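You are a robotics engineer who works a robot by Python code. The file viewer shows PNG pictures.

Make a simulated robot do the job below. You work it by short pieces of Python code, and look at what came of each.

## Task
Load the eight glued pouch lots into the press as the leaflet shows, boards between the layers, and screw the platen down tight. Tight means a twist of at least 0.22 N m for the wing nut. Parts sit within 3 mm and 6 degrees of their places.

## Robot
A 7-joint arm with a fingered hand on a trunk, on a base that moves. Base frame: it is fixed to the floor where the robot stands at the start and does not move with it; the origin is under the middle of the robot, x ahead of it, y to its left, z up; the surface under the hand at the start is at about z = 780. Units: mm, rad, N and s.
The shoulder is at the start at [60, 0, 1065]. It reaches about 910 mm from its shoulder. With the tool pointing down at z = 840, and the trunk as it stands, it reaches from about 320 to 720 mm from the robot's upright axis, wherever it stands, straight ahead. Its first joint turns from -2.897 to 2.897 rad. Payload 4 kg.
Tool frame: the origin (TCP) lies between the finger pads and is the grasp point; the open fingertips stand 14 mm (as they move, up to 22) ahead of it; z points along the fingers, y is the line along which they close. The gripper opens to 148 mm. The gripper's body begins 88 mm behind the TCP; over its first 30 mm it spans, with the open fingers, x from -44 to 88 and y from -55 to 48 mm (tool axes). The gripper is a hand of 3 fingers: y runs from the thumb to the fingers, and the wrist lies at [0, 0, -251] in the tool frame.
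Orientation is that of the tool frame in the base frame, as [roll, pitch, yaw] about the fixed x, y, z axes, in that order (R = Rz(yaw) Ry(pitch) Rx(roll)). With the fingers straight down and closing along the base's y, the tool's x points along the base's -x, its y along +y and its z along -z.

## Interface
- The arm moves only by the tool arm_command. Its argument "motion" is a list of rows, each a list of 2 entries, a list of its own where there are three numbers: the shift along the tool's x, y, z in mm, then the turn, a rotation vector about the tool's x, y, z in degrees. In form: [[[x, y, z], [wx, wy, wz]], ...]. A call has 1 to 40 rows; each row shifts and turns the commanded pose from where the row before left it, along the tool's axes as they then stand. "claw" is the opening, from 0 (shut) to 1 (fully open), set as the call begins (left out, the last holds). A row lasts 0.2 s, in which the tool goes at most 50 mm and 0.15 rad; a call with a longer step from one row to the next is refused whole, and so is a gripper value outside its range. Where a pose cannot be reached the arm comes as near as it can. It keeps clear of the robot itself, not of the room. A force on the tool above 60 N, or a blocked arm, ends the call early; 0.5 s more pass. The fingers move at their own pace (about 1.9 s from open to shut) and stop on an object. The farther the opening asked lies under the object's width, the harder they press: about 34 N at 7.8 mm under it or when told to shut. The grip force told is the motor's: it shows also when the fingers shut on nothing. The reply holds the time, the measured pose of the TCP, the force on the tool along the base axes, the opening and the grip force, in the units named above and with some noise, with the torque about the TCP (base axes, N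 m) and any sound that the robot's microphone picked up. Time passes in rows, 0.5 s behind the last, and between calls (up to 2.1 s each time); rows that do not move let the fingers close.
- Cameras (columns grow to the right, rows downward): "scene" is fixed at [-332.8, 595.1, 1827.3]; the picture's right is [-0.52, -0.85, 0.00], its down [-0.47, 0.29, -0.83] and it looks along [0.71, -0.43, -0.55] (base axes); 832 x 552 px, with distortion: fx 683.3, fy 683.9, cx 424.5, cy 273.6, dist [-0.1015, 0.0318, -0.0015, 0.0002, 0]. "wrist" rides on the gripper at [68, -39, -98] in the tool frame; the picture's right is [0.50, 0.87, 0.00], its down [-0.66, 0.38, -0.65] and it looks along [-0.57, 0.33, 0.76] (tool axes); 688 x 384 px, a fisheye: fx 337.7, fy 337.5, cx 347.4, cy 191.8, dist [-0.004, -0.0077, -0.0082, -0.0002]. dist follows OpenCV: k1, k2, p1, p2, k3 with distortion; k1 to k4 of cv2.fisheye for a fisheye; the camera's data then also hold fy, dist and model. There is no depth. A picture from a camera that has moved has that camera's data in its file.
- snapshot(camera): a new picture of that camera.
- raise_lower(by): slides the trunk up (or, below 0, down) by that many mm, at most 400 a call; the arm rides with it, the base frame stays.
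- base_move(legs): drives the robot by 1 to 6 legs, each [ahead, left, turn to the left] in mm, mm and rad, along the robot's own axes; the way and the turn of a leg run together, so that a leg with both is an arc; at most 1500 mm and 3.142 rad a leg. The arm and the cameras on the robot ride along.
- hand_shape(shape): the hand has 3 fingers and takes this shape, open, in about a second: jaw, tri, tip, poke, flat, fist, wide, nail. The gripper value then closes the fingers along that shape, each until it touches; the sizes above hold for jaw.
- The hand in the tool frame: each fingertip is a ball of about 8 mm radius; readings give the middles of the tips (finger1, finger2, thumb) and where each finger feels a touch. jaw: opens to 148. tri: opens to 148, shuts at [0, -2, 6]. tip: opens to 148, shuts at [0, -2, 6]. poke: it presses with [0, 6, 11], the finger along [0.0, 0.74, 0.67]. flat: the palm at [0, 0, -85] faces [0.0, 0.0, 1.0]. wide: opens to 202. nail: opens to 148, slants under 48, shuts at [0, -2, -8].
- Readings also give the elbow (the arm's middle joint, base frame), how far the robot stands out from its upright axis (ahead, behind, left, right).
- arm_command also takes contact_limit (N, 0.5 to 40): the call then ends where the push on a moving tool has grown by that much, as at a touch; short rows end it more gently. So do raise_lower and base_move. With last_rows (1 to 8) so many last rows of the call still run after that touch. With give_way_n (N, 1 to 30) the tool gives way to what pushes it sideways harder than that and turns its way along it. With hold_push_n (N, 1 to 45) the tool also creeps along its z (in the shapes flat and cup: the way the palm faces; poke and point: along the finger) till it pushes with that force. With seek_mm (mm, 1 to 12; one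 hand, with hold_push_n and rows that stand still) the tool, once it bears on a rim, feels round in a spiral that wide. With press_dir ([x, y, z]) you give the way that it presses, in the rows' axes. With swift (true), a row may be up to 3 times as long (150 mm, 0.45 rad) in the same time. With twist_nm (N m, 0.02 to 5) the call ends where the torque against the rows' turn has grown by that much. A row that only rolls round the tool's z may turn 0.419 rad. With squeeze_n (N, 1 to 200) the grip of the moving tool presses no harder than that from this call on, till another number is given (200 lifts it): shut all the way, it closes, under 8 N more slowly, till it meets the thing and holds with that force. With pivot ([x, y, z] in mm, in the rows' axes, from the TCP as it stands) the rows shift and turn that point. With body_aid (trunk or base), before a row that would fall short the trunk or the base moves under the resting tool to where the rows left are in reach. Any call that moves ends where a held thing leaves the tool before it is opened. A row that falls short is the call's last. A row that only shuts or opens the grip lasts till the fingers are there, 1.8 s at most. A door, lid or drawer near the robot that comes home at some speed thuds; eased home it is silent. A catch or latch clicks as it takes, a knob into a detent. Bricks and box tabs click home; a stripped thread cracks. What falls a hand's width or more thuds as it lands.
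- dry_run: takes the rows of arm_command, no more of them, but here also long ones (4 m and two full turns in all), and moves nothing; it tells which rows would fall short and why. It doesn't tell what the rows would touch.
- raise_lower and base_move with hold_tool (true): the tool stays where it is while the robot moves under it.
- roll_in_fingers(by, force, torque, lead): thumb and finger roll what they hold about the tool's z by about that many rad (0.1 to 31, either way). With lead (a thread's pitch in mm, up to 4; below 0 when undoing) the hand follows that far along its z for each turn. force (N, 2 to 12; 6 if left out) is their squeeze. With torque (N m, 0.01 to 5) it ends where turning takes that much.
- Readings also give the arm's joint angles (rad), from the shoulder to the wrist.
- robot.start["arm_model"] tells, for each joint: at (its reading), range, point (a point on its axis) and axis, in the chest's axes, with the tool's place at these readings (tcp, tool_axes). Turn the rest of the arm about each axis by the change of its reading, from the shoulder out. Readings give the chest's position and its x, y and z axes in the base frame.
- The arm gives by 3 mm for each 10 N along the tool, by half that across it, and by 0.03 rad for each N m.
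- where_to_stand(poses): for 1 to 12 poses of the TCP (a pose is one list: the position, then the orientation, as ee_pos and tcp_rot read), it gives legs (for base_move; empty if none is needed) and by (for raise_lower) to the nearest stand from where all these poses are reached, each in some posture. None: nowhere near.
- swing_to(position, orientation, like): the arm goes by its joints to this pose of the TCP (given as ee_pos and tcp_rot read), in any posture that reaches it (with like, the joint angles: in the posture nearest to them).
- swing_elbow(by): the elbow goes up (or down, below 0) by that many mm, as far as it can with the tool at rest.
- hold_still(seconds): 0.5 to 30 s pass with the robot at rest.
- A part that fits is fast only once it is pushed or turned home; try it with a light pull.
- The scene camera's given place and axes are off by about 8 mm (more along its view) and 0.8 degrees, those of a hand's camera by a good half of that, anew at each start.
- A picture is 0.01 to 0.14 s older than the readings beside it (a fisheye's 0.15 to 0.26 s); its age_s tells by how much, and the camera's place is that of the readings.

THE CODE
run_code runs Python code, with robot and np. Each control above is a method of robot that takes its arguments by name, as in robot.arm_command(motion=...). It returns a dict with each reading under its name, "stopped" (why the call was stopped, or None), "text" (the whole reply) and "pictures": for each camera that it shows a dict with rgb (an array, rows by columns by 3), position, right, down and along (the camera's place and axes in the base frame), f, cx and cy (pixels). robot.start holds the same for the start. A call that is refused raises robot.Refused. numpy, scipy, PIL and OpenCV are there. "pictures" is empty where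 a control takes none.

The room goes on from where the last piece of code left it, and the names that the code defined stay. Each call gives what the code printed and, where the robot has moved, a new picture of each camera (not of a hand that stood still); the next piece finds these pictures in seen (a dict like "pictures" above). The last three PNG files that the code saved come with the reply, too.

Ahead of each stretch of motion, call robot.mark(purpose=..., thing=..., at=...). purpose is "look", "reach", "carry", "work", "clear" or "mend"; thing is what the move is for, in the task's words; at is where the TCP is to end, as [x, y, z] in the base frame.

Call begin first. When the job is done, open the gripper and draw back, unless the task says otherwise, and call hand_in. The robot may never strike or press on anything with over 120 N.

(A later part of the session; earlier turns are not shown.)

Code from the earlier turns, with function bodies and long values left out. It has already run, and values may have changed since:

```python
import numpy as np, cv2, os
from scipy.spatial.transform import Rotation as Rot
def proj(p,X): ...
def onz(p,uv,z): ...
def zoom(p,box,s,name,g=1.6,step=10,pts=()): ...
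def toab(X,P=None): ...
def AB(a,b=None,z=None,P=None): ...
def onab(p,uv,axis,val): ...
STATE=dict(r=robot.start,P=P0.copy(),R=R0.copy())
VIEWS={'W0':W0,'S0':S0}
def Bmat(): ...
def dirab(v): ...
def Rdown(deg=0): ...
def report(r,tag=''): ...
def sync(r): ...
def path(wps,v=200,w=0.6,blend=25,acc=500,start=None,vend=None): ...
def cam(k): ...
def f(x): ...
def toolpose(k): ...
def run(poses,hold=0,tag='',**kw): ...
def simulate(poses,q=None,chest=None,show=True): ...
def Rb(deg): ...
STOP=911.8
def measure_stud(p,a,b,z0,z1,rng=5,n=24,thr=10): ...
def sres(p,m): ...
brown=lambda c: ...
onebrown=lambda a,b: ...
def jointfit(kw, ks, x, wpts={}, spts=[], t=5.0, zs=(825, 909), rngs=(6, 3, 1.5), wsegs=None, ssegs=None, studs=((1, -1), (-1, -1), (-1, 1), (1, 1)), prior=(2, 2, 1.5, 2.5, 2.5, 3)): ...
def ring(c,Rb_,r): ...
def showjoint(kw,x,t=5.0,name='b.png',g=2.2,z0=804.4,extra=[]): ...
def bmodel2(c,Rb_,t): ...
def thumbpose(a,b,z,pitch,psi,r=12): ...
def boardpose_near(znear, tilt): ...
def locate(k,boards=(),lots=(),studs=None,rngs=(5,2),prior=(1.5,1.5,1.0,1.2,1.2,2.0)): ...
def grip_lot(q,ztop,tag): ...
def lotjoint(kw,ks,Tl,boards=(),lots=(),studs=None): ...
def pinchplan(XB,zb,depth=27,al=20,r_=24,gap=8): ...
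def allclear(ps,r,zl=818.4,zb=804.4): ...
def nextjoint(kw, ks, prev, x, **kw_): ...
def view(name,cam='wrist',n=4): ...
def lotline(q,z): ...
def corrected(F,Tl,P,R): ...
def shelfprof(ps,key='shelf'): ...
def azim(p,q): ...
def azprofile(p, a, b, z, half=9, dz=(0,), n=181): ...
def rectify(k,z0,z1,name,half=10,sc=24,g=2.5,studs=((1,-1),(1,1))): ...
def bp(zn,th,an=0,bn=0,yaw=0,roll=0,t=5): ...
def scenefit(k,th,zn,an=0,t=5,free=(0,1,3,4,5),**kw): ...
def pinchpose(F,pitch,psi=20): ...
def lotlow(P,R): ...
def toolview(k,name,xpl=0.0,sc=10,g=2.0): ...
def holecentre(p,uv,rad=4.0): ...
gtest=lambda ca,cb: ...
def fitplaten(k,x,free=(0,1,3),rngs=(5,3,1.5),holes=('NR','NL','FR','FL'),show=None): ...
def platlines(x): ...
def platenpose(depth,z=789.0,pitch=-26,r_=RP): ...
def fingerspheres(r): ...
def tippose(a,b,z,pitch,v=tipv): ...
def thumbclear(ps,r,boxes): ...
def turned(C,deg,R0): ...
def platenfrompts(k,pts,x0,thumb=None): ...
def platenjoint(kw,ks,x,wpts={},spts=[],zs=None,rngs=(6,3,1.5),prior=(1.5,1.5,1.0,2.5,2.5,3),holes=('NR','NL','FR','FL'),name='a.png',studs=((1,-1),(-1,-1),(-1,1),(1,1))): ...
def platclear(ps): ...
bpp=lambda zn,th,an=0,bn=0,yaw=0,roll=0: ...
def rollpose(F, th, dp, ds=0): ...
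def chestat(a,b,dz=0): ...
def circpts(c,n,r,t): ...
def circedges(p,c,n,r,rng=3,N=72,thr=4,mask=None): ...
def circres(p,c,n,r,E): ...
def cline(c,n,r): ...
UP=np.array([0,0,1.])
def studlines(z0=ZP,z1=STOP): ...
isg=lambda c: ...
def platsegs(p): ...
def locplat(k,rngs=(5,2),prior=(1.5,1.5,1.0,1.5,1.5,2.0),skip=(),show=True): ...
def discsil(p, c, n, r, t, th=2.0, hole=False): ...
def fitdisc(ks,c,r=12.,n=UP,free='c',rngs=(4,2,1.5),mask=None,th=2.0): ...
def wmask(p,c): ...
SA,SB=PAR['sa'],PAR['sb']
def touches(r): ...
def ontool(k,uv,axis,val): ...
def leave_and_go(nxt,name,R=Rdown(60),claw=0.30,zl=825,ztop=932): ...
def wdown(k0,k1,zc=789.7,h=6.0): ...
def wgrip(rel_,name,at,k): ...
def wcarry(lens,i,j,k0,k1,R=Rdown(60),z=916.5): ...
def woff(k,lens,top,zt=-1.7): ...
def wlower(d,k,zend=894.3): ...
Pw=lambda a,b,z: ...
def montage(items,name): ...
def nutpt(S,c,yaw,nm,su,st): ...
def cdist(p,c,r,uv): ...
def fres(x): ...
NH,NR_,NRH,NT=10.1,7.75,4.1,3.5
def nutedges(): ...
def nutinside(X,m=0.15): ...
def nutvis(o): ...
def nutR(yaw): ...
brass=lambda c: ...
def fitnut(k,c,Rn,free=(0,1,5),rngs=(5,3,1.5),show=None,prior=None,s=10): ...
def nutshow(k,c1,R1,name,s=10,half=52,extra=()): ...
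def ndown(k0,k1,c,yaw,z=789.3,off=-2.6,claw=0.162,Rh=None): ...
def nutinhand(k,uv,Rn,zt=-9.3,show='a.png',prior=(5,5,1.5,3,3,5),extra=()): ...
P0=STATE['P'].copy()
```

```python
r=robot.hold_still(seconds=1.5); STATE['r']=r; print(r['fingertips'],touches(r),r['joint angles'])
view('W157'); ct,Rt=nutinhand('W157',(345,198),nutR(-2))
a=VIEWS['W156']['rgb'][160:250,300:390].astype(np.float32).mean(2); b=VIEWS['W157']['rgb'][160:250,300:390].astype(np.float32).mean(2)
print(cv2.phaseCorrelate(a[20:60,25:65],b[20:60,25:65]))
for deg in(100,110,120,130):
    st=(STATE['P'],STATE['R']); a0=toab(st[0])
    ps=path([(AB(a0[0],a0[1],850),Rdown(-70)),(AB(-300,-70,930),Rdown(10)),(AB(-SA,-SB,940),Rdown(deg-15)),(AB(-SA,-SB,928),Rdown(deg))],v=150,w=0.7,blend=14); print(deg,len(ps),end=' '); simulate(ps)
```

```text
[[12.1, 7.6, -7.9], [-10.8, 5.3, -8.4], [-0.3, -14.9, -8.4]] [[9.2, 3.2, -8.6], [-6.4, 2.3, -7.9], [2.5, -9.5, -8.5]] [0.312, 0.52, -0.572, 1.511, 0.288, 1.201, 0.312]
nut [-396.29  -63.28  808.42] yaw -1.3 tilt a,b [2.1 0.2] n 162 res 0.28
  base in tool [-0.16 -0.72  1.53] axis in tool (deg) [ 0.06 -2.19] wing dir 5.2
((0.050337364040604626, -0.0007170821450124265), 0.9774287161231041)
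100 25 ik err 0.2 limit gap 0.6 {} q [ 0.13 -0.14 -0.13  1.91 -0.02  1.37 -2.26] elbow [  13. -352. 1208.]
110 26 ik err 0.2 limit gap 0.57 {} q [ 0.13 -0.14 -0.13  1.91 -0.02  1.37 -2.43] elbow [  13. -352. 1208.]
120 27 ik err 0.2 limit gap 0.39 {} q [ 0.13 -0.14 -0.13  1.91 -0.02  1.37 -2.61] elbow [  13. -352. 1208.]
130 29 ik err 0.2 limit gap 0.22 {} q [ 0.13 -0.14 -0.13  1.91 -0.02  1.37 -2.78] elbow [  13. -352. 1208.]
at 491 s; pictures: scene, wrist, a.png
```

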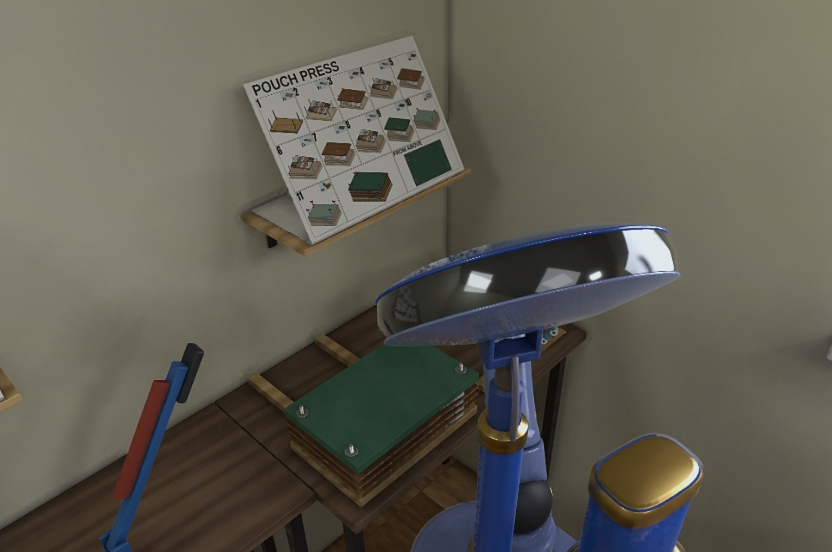

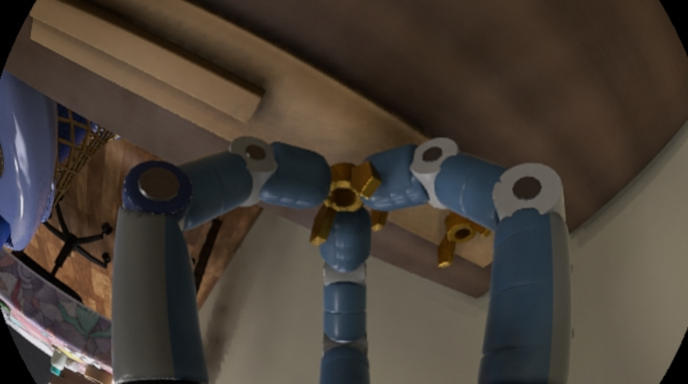

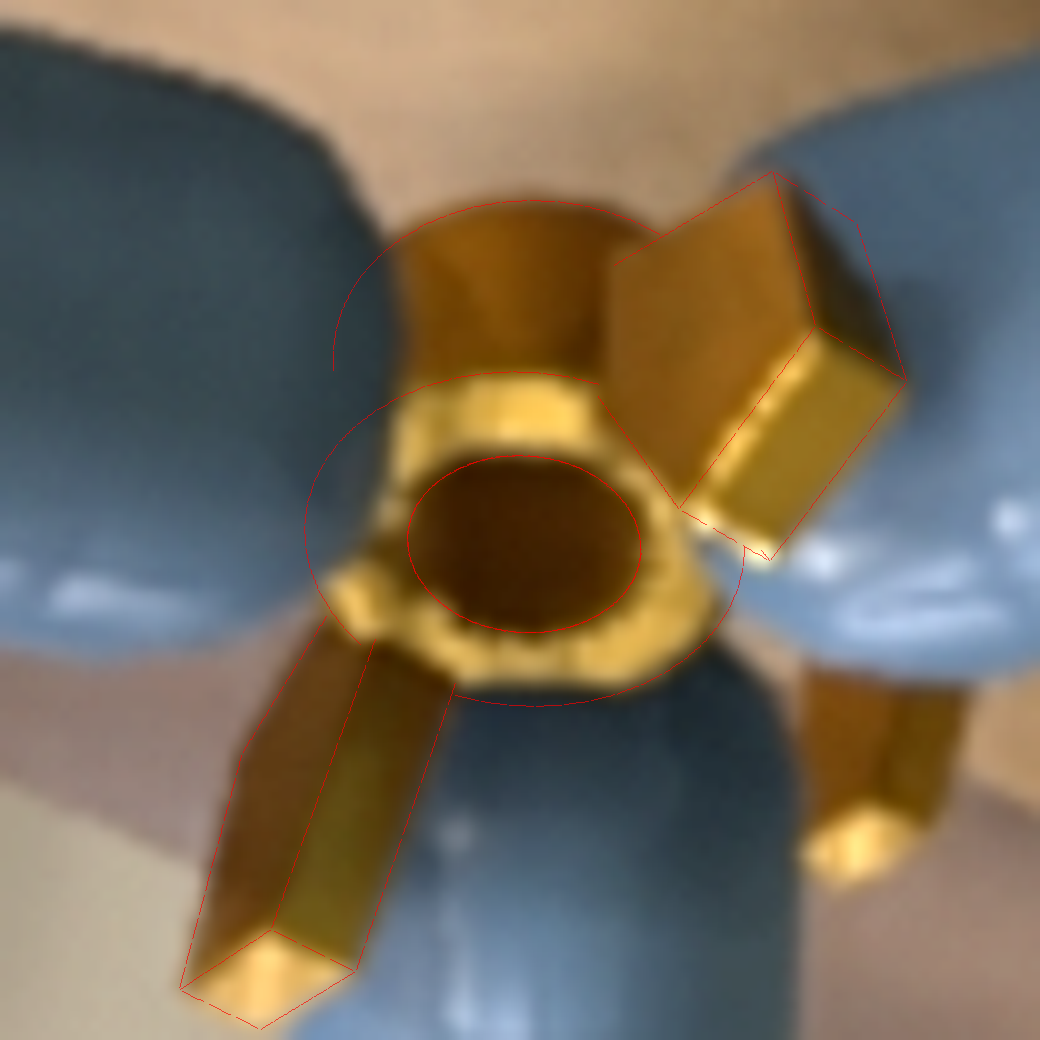

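```python
def ncarry(ct,i,j,deg,k,z=930,via=None):
    a0=toab(STATE['P']); Rf=Rdown(deg); Pn=lambda z:AB(i*SA,j*SB,z)-(Rf@ct)*[1,1,0]
    d0=np.degrees(Rot.from_matrix(STATE['R']@Rdown(0).T).as_rotvec()[2]); f=lambda s:Rdown(d0+s*(deg-d0))
    mid=via or (-300,-70)
    ps=path([(AB(a0[0]+10,a0[1],855),f(0.1)),(AB(mid[0],mid[1],930),f(0.42)),(0.5*(AB(mid[0],mid[1],938)+Pn(938)),f(0.68)),(Pn(938),f(0.94)),(Pn(z),Rf)],v=150,w=0.71,blend=14)
    simulate(ps); r=run(ps,hold=3,tag='over'); print(r['joint angles'])
    view(k); zoom(cam(k),(290,110,400,250),8,'a.png',g=1.6); return r
STATE['P']=STATE['P']+[0,0,-0.8]
r=ncarry(ct,-1,-1,125,'W158')
```

```text
ik err 0.1 limit gap 0.31 {} q [ 0.11 -0.14 -0.14  1.91 -0.02  1.37 -2.69] elbow [  13. -353. 1208.]
over t 496.8 stop None | abz [-144.34  -71.3   928.6 ] err [-1.29  1.63 -1.4 ] [-0.03  0.14 -0.22] | F [-0.1, -0.4, -0.3] T [0.0, -0.01, 0.02] | w 12.2 7.4
    tips [[12.1, 7.6, -7.9], [-11.4, 5.5, -8.6], [-0.3, -14.9, -8.4]] ['mean force: [0.04, -0.18, -0.27]', 'touch: [[9.3, 2.7, -8.1], [-7.3, 0.9, -9.0], [2.2, -9.9, -8.0]]']
[0.103, -0.143, -0.145, 1.915, -0.024, 1.372, -2.683]
at 497 s; pictures: scene, wrist, a.png
```

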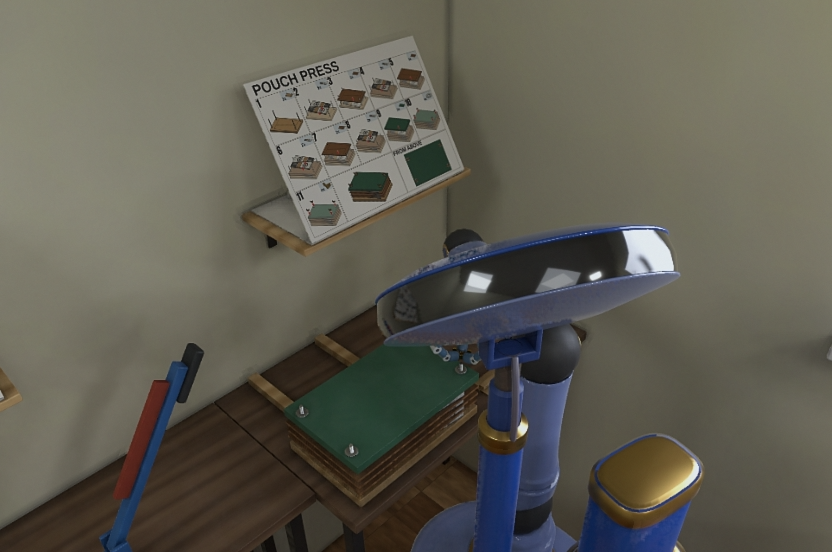

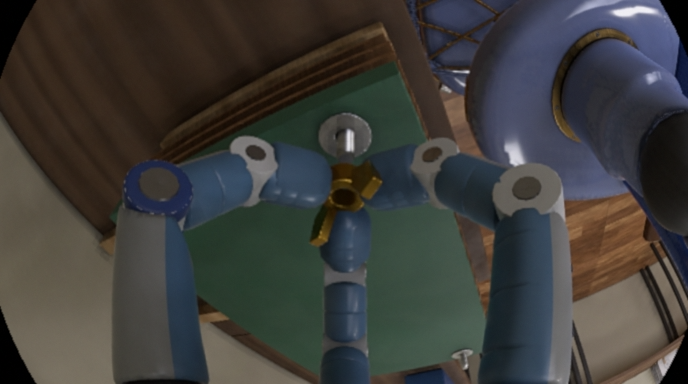

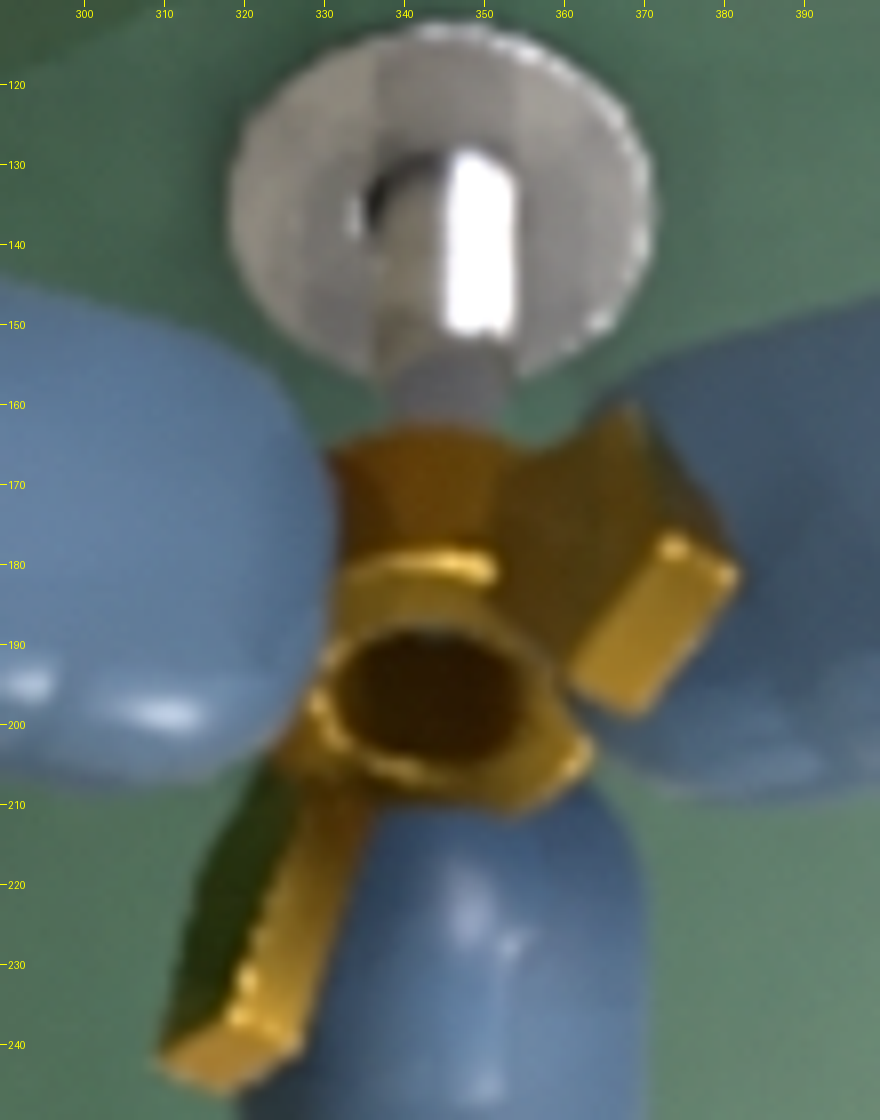

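```python
def nalign(k,top,hole,Rt,i,j):
    P,R=toolpose(k); p=cam(k); S0=onz(p,top,STOP)[0]
    cw,_,_=fitdisc([k],np.r_[S0[:2],894.4],12.,th=1.6,mask=lambda uv:uv[1]<top[1]-9 and abs(uv[0]-top[0])>7)
    ct,Rt=nutinhand(k,hole,R@Rt,zt=-8.7,show='b.png'); C=P+R@ct
    print('tool',toab(P),'reading z',VIEWS[k]['state']['ee_pos'][2],'washer says tool z',P[2]+894.4-cw[2])
    for zt_ in(P[2],VIEWS[k]['state']['ee_pos'][2],P[2]+894.4-cw[2]):
        S=onz(p,top,STOP+P[2]-zt_)[0]; print('  tool z',round(zt_,1),'stud-nut ab',toab(S)-toab(C),'tool xy',((S-C)@R)[:2])
    return ct,Rt
ct,Rt=nalign('W158',(345.2,159),(343.3,196.5),Rt,-1,-1)
locplat('W158',skip=((-1,-1),)); P,R=toolpose('W158'); print(toab(onz(cam('W158'),(345.2,159),STOP)[0])-toab(P+R@ct))
```

```text
disc [-145.1   -69.08  894.38] r 12.0 tilt [0. 0.] res 0.2 54
nut [-146.5   -70.06  927.02] yaw -151.0 tilt a,b [-0.9  0.5] n 139 res 0.26
  base in tool [-0.34 -0.8   1.54] axis in tool (deg) [ 0.22 -0.94] wing dir 5.7
tool [-146.03  -70.79  928.56] reading z 928.6 washer says tool z 928.5805162943984
  tool z 928.6 stud-nut ab [  1.22   0.36 -15.22] tool xy [-1.03  0.78]
  tool z 928.6 stud-nut ab [  1.25   0.37 -15.26] tool xy [-1.06  0.79]
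  tool z 928.6 stud-nut ab [  1.23   0.36 -15.24] tool xy [-1.04  0.79]
W158 [('uNR', 'uNL', 37, np.float64(-0.02)), ('cFR', 'cFL', 10, np.float64(-0.02)), ('uNR', 'uFR', 43, np.float64(0.01)), ('cNL', 'cFL', 16, np.float64(0.0))] 8 0.6286513853284632 D [-0.15  0.01 -1.47 -0.37  0.39  2.6 ] tool [-145.92  -71.17  927.06] vs cmd [ 0.33 -0.67 -2.94] [-0.1   0.18 -0.11]
[  0.28  -0.14 -13.71]
at 497 s; pictures: b.png
```

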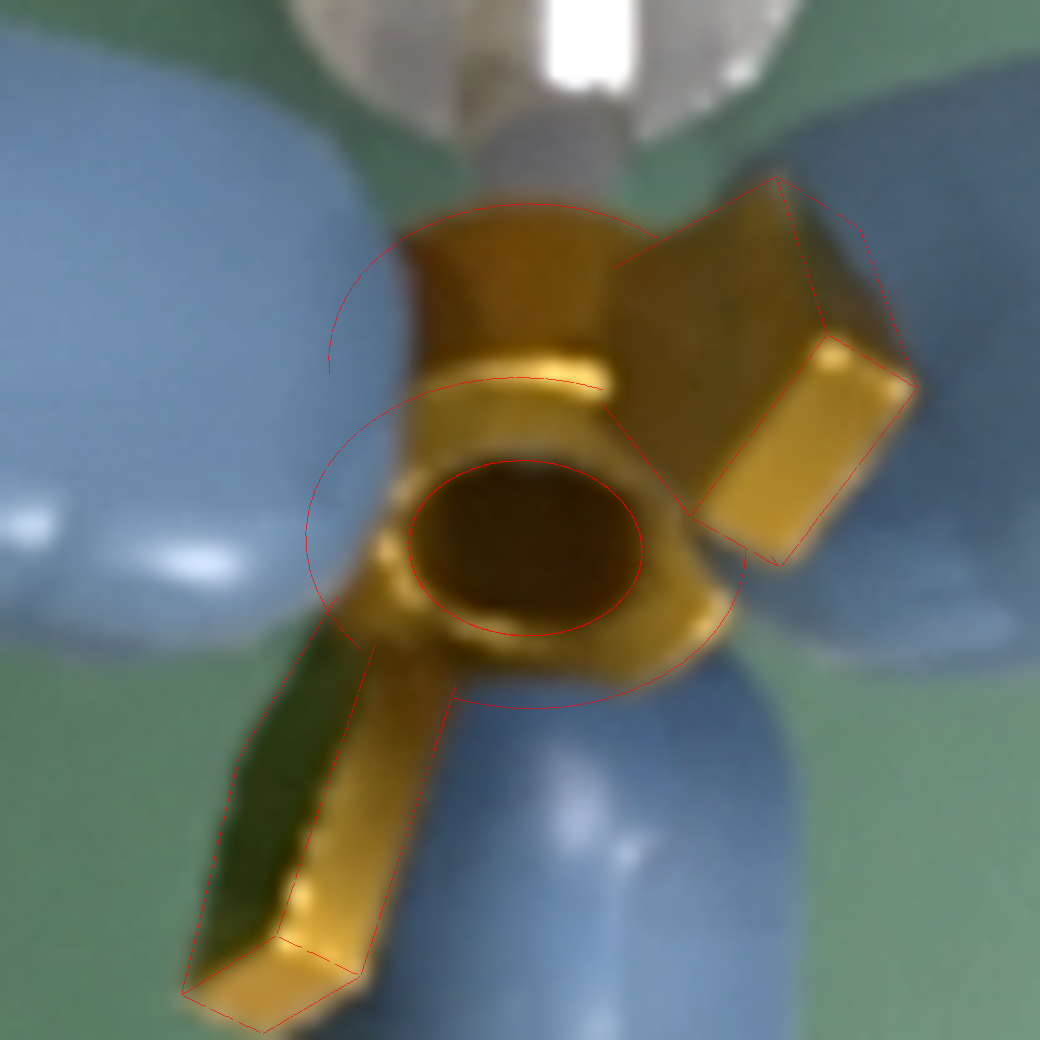

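```python
def nlower(d,k,lim=2.0):
    P0=STATE['P'].copy(); P1=P0+dirab([d[0],d[1],0])
    r=run([(np.r_[P1[:2],z_],STATE['R']) for z_ in(P0[2]-3,P0[2]-7,919,916.5,914.5,913,911.5,910,908.5,907,905.5)],hold=1,contact_limit=lim,tag='down')
    view(k); zoom(cam(k),(290,110,400,250),8,'a.png',g=1.6); return r
r=nlower((1.0,0.3),'W159')
```

```text
down t 499.4 stop None | abz [-143.38  -71.76  904.1 ] err [-2.02  1.39 -1.4 ] [-0.16  0.17  0.18] | F [-0.5, 0.5, -0.2] T [-0.01, -0.03, -0.03] | w 12.2 7.0
    tips [[12.1, 7.6, -7.9], [-11.4, 5.5, -8.6], [-0.3, -14.9, -8.4]] ['touch: [[9.1, 3.4, -8.6], [-6.5, 2.2, -9.1], [1.4, -9.8, -8.4]]']
at 499 s; pictures: scene, wrist, a.png
```

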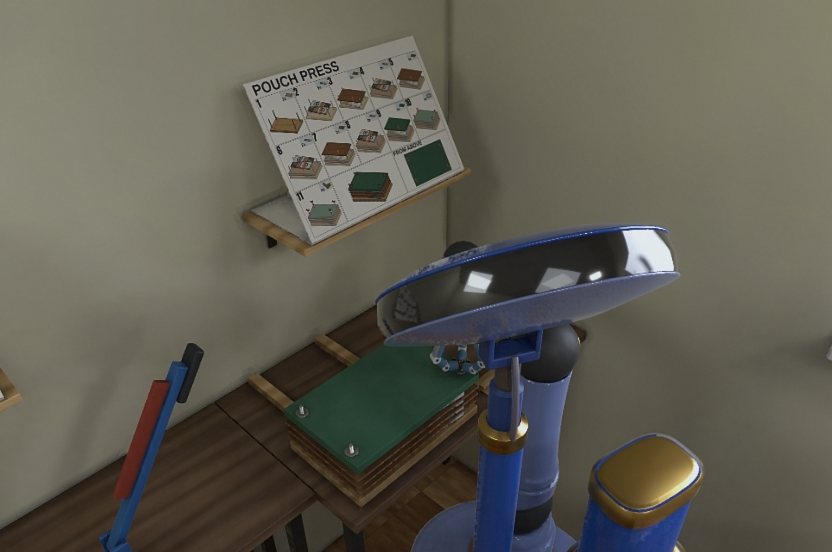

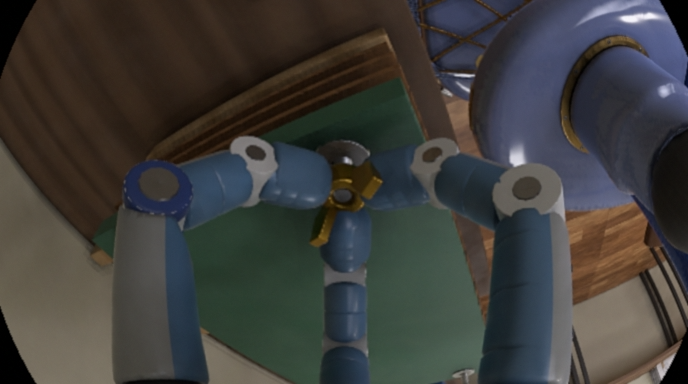

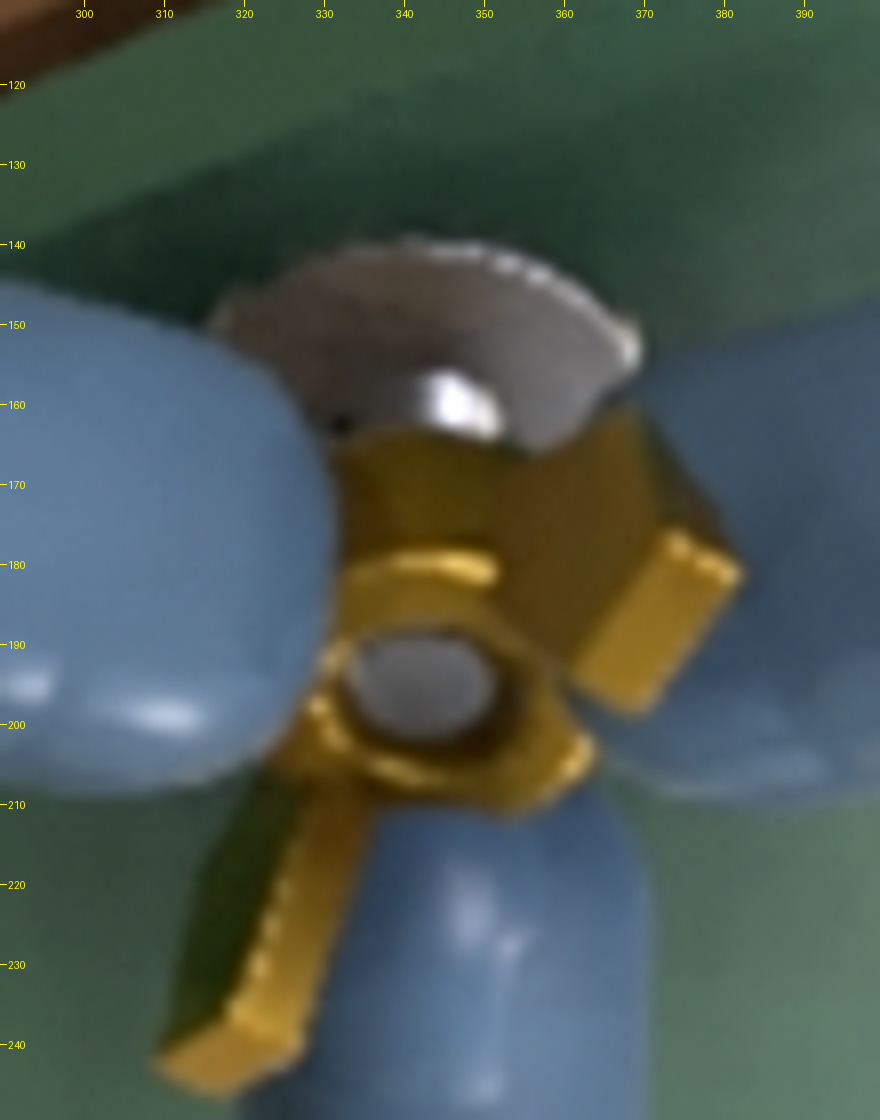

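```python
P0=STATE['P'].copy()
r=run([(P0+[0,0,-h],STATE['R']) for h in(1,2,3,4,5,6,7,8,9,10)],hold=1,contact_limit=2.0,tag='down')
view('W160'); zoom(cam('W160'),(290,110,400,250),8,'a.png',g=1.6); print(r['text'])
```

```text
down t 501.0 stop stopped in row 6: the force on the tool changed by as much as was asked; the commanded pose now lies on the row's line, as far along as the tool got | abz [-143.87  -70.76  900.7 ] err [-0.92  1.19  5.2 ] [0.01 0.19 0.18] | F [-1.7, 2.4, -0.3] T [-0.01, 0.01, 0.01] | w 11.9 6.6
    tips [[12.1, 7.6, -7.9], [-11.5, 5.3, -7.6], [0.4, -14.8, -9.2]] ['touch: [[8.7, 3.7, -8.0], [-7.3, 1.8, -7.8], [2.0, -10.5, -8.2]]', "stopped in row 6: the force on the tool changed by as much as was asked; the commanded pose now lies on the row's line, as far along as the tool got"]
clock: 501.0
ee_pos: [518.8, 4.2, 900.7]
tcp_rot: [3.139, -0.002, -2.258]
wrist_force: [-1.7, 2.4, -0.3]
wrist_torque: [-0.01, 0.01, 0.01]
width: 11.9
gripper_force: 6.6
shape: nail
fingertips: [[12.1, 7.6, -7.9], [-11.5, 5.3, -7.6], [0.4, -14.8, -9.2]]
touch: [[8.7, 3.7, -8.0], [-7.3, 1.8, -7.8], [2.0, -10.5, -8.2]]
joint angles: [0.101, -0.133, -0.148, 1.991, -0.023, 1.283, -2.688]
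elbow: [210.5, 77.5, 1208.4]
joints allow a turn about the tool's z of: [5.76, -0.349]
trunk travel left (down, up): [-305.0, 285.0]
robot x, y, heading: [157.7, 85.7, 0.007]
stands out: [420.0, 318.0, 326.0, 322.0]
chest position: [156.6, 83.9, 869.5]
chest axes: [[1.0, 0.0072, 0.0001], [-0.0072, 1.0, -0.0002], [-0.0001, 0.0002, 1.0]]
stopped in row 6: the force on the tool changed by as much as was asked; the commanded pose now lies on the row's line, as far along as the tool got
at 501 s; pictures: scene, wrist, a.png
```

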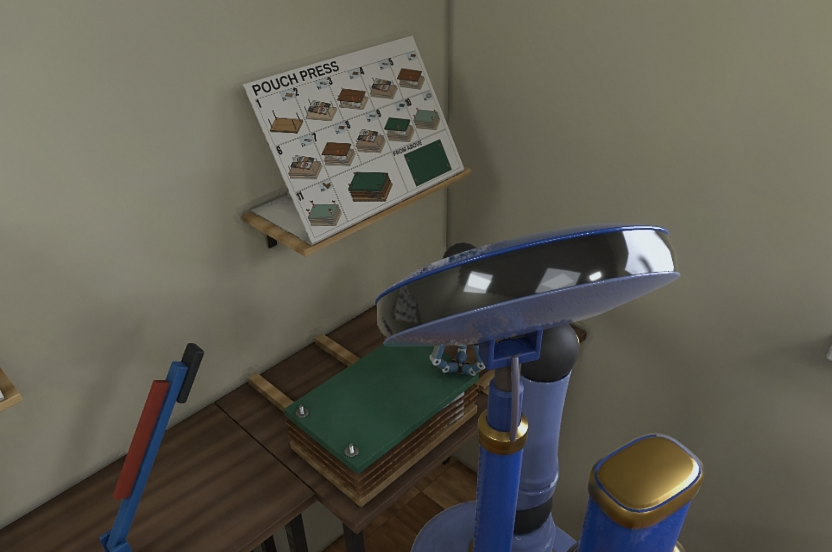

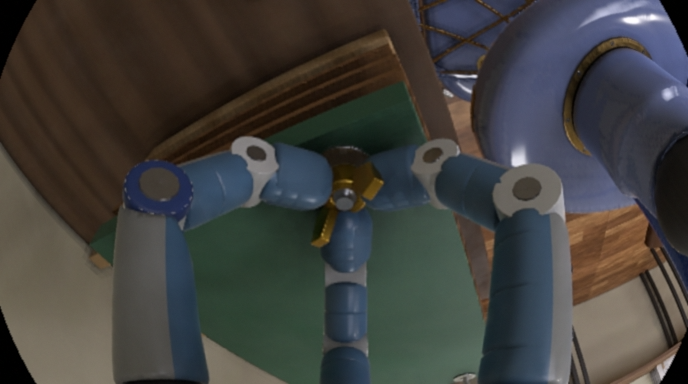

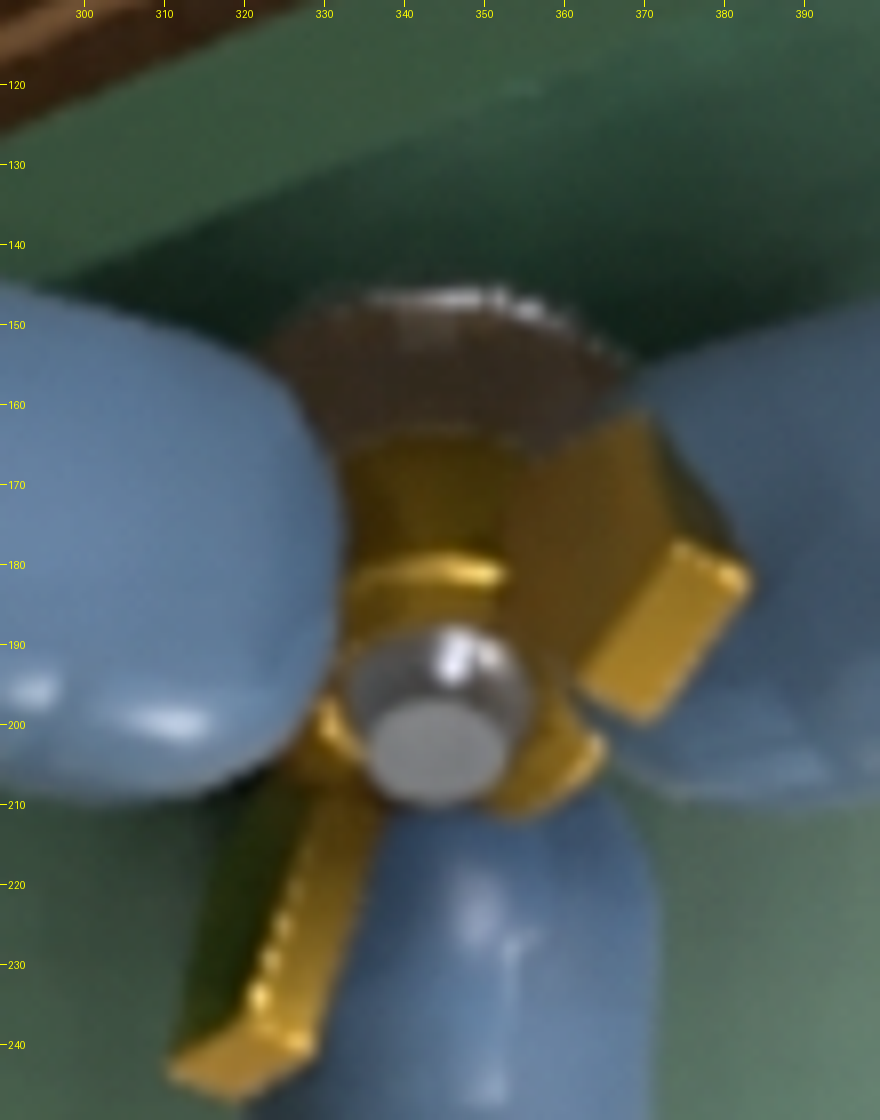

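```python
robot.mark(purpose='work',thing='first wing nut',at=[float(v) for v in STATE['P']-[0,0,1]])
def twist(angs,pivot=None,pre=None,tag='turn',**kw):
    rows=[[[0,0,0],[0,0,float(np.degrees(a))]] for a in angs]
    if pre is not None: rows=[[[float(v) for v in pre@STATE['R']],[0,0,0]]]+rows
    if pivot is not None: kw['pivot']=[float(pivot[0]),float(pivot[1]),0.0]
    q0=STATE['r']['joint angles'][6]; r=robot.arm_command(motion=rows,**kw); sync(r); report(r,tag)
    print('    turned',round(r['joint angles'][6]-q0,3),'q7',r['joint angles'][6],'tips',r['fingertips'],[l for l in r['text'].split('\n') if l.split(':')[0] not in robot.start and not l.startswith('joints allow')]); return r
r=twist([0.1,0.2]+[0.3]*16+[0.2,0.1],pivot=(-0.3,-0.8),pre=dirab([0.8,-0.3,0]),hold_push_n=2.5,twist_nm=0.15)
view('W161'); zoom(cam('W161'),(290,110,400,250),8,'a.png',g=1.6)
```

```text
turn t 505.6 stop None | abz [-146.78  -71.46  897.  ] err [0. 0. 0.] [0. 0. 0.] | F [-3.8, -4.2, 0.4] T [0.01, -0.01, 0.0] | w 13.1 6.9
    turned 5.348 q7 2.66 tips [[11.3, 5.8, -9.0], [-11.0, 6.8, -9.0], [0.4, -14.8, -9.2]] ['touch: [[6.8, 2.1, -8.9], [-11.6, 2.1, -9.0], [-1.5, -9.5, -10.1]]']
at 506 s; pictures: scene, wrist, a.png
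```

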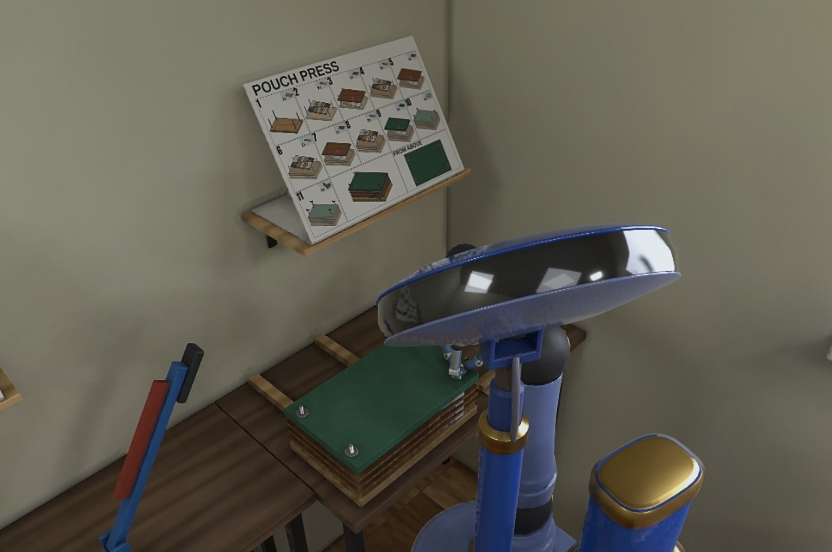

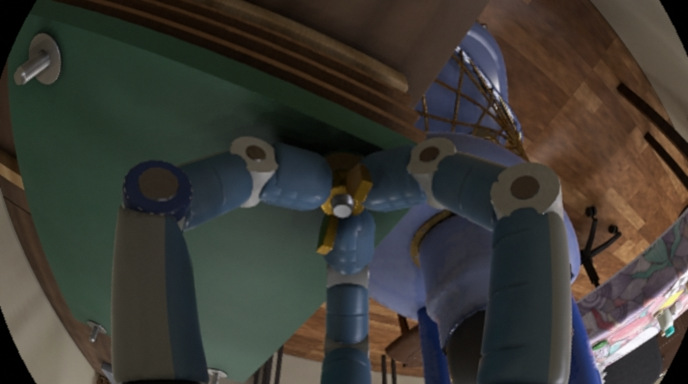

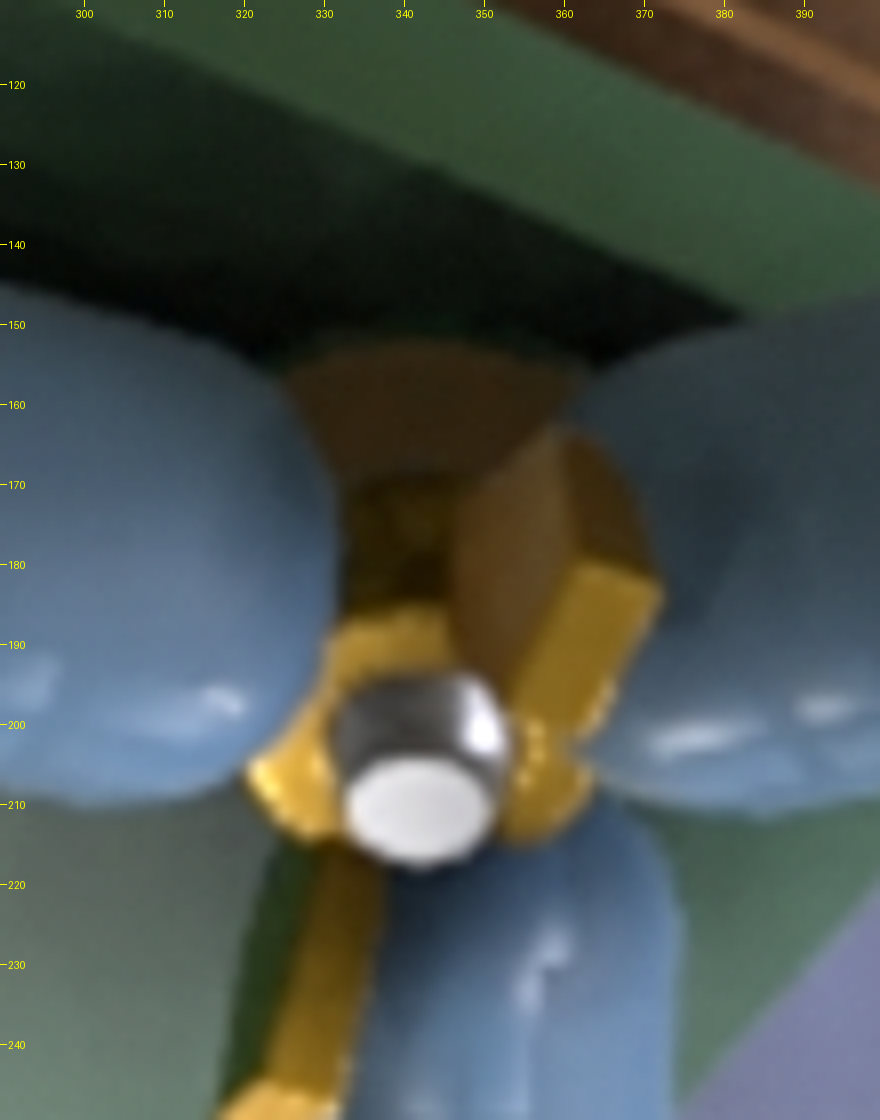

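```python
def studview(k,top,hole=None,wing=0,show='a.png'):
    P,R=toolpose(k); p=cam(k); z=0.5*(P[2]+VIEWS[k]['state']['ee_pos'][2]); S=onz(p,top,STOP+P[2]-z)[0]; st=(S-P)@R
    w=np.radians(wing); u=R@np.array([np.cos(w),np.sin(w),0]); Rn=np.c_[u,np.cross(UP,u),UP]
    h=onab(p,hole,0,toab(S)[0]) if hole is not None and False else None
    best=min((np.linalg.norm(proj(p,S-[0,0,d])-hole),d) for d in np.arange(-3,12,0.1))[1]
    c=S-[0,0,best+NH]; c1,R1=fitnut(k,c,Rn,free=(2,5),rngs=(6,3,1.5)); Rt=R.T@R1; wd=np.degrees(np.arctan2(Rt[1,0],Rt[0,0]))
    nutshow(k,c1,R1,show,extra=[cline(S,UP,3.05),cline(S-[0,0,STOP-894.4],UP,12)])
    print('stud in tool',st[:2].round(2),'stud-tool ab',(toab(S)-toab(P))[:2],'stud out of nut',round(S[2]-c1[2]-NH,2),'gap',round(c1[2]-S[2]+STOP-894.4,2),'wing dir in tool',wd.round(1)); return S-P,wd
d_,wd=studview('W160',(344,203.3),(344.5,197),5,'b.png')
d_,wd=studview('W161',(342,210.8),(342,202.3),-8)
```

```text
nut [-144.47  -70.05  898.75] yaw -150.2 tilt a,b [0. 0.] n 106 res 0.5
stud in tool [-0.25 -0.54] stud-tool ab [-0.28  0.56] stud out of nut 2.69 gap 4.61 wing dir in tool 5.4
nut [-146.15  -71.05  898.34] yaw -90.0 tilt a,b [0. 0.] n 126 res 0.45
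stud in tool [-1.51 -0.55] stud-tool ab [1.43 0.65] stud out of nut 4.19 gap 3.11 wing dir in tool -5.0
at 506 s; pictures: b.png, a.png
```

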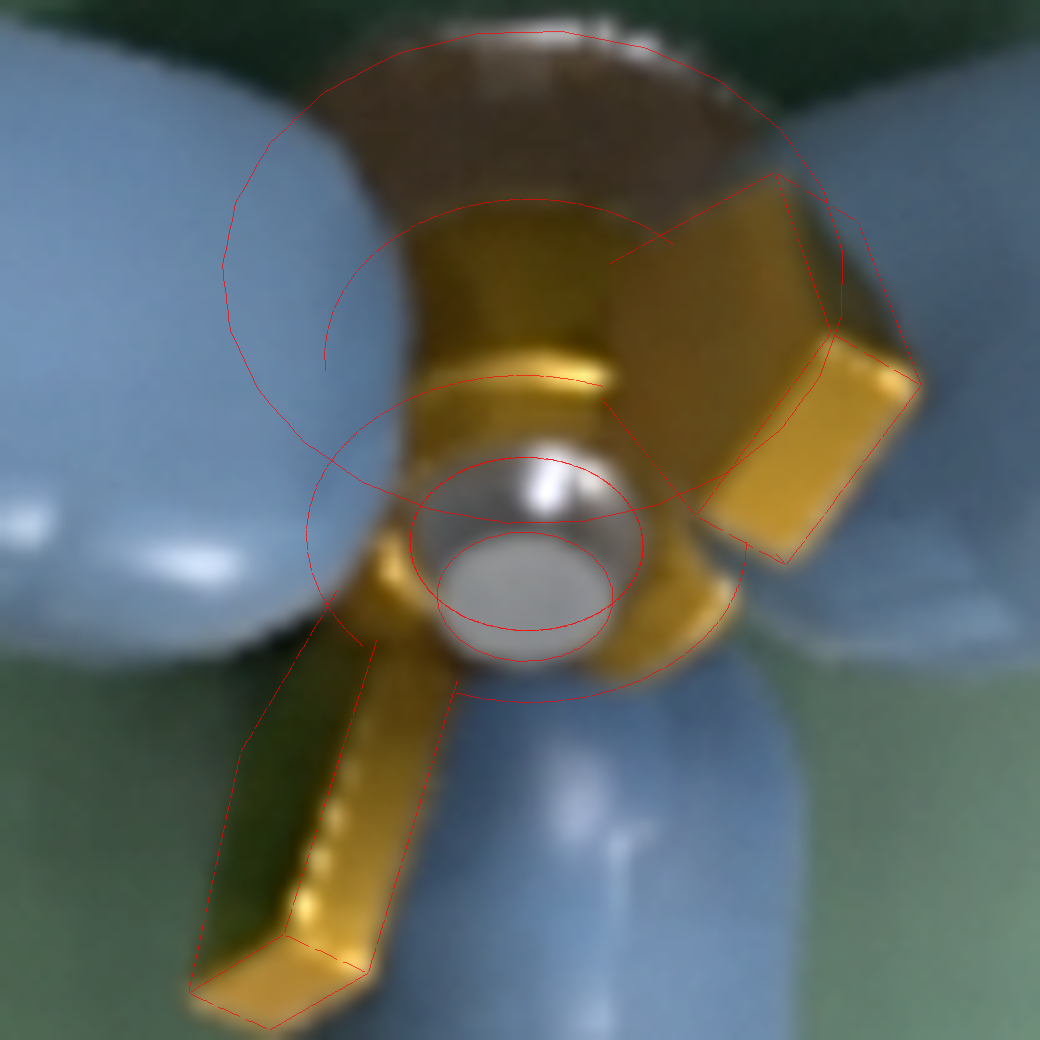

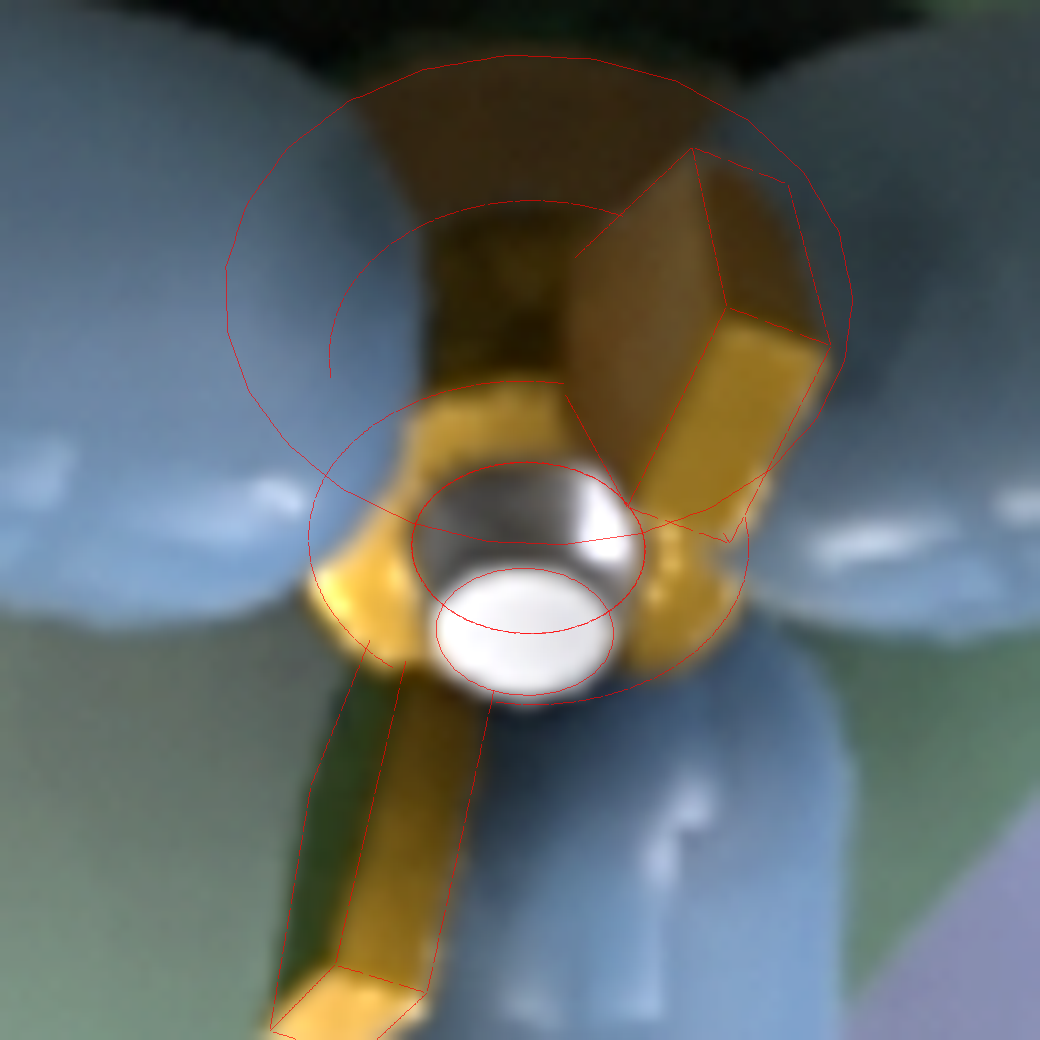

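```python
def roll(total,step=0.415):
    s=np.sign(total); T=abs(total); n=int(np.ceil((T-0.3)/step)); 
    return [s*0.15]+[s*(T-0.3)/n]*n+[s*0.15] if T>0.6 else [total/2]*2
def rewind(deg,shift=(0,0,0),claw=0.29):
    v=[float(x) for x in (dirab(shift)@STATE['R'])/2]
    rows=[[v,[0,0,0]]]*2+[[[0,0,0],[0,0,float(np.degrees(a))]] for a in roll(-np.radians(deg))]
    r=robot.arm_command(motion=rows,claw=claw); sync(r); report(r,'rewind'); print('    q7',r['joint angles'][6],r['fingertips'],touches(r)); return r
r=rewind(305,shift=(0.7,0,2.0))
view('W162'); zoom(cam('W162'),(290,130,400,260),8,'a.png',g=1.6)
```

```text
rewind t 509.4 stop None | abz [-144.43  -70.6   900.2 ] err [0. 0. 0.] [0. 0. 0.] | F [0.3, -0.5, 0.6] T [-0.05, 0.03, 0.01] | w 42.1 0.0
    q7 -2.601 [[24.9, 15.0, -8.1], [-24.5, 14.1, -8.7], [0.1, -28.9, -8.0]] [None, None, None]
at 509 s; pictures: scene, wrist, a.png
```

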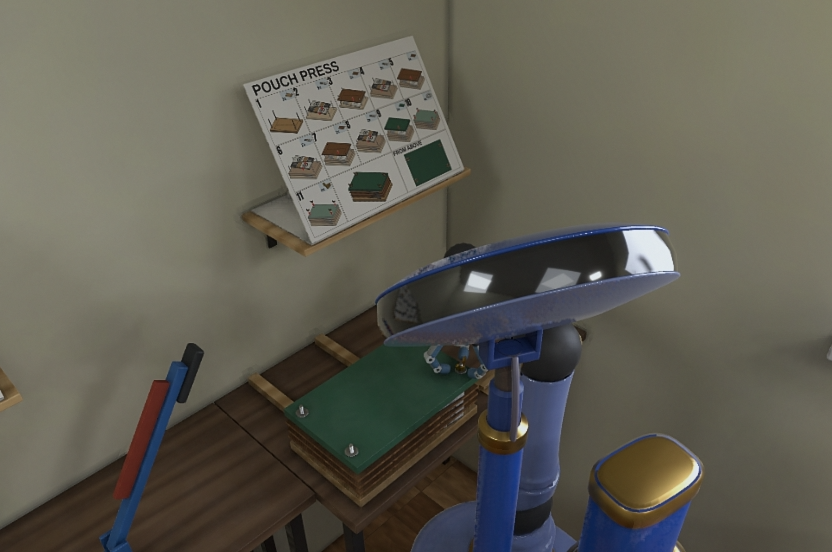

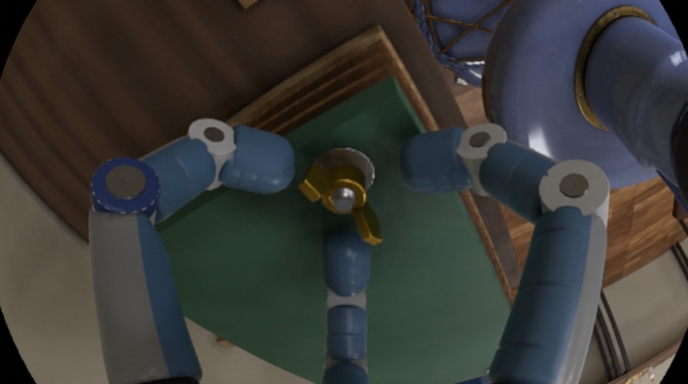

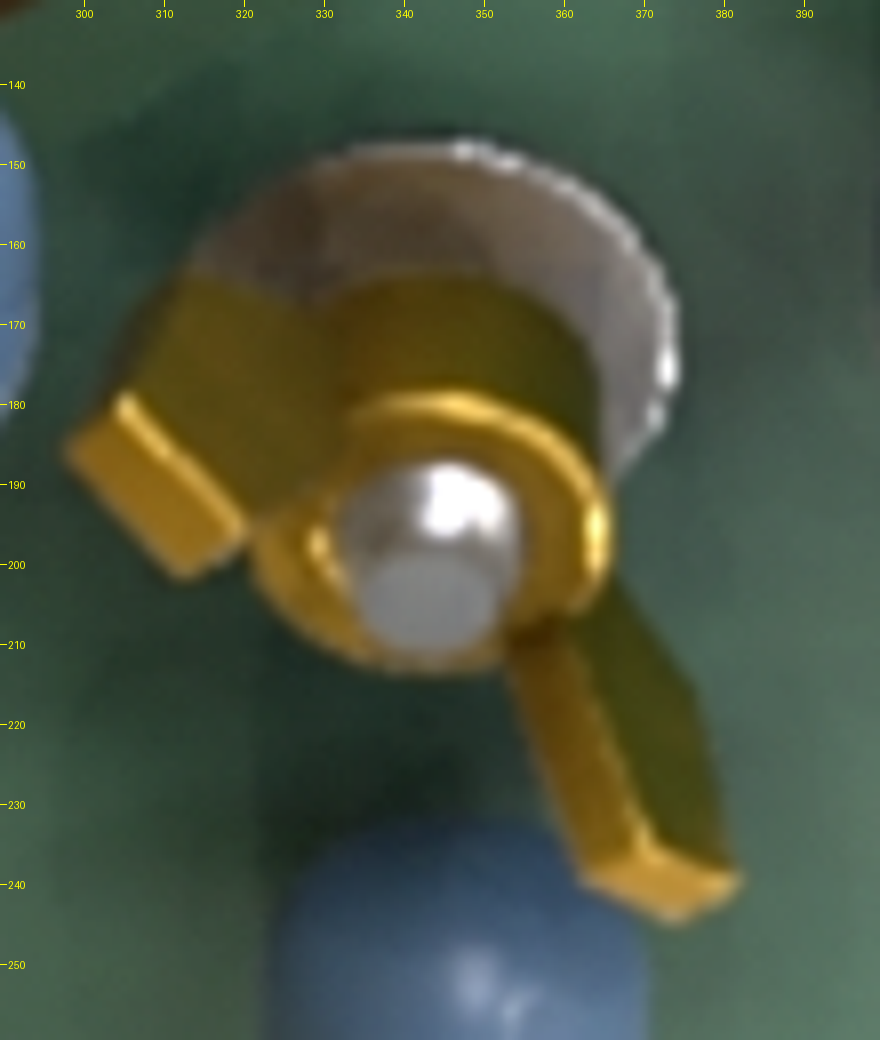

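```python
d_,wd=studview('W162',(343,204.7),(343,196.3),-60,'b.png')
def drive(deg,step=0.36,claw=0.135,nm=0.08,shift=(0,0,0),wait=3,**kw):
    v=[float(x) for x in (dirab(shift)@STATE['R'])/wait]; q0=STATE['r']['joint angles'][6]
    rows=[[v,[0,0,0]]]*wait+[[[0,0,0],[0,0,float(np.degrees(a))]] for a in roll(np.radians(deg),step)]
    r=robot.arm_command(motion=rows,claw=claw,twist_nm=nm,**kw); sync(r); report(r,'drive'); print('    turned',round(np.degrees(r['joint angles'][6]-q0)),'q7',r['joint angles'][6],r['fingertips'],touches(r),[l for l in r['text'].split('\n') if 'sound' in l or 'heard' in l]); return r
r=drive(305,shift=(d_@Bmat()*[0.7,0.7,0]+[0,0,-0.8]))
view('W163'); zoom(cam('W163'),(290,130,400,260),8,'a.png',g=1.6)
```

```text
nut [-145.5   -69.76  898.21] yaw -93.2 tilt a,b [0. 0.] n 108 res 0.32
stud in tool [-0.52 -0.77] stud-tool ab [-0.41  0.82] stud out of nut 3.15 gap 4.15 wing dir in tool -56.1
drive t 515.2 stop None | abz [-143.25  -71.11  898.1 ] err [0. 0. 0.] [0. 0. 0.] | F [1.0, 2.5, 0.3] T [-0.03, 0.01, 0.05] | w 19.0 0.3
    turned 302 q7 2.674 [[15.3, 7.6, -8.6], [-15.0, 8.1, -8.5], [-0.5, -18.5, -8.1]] [None, None, [6.4, -14.6, -7.7]] []
at 515 s; pictures: scene, wrist, b.png, a.png
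```

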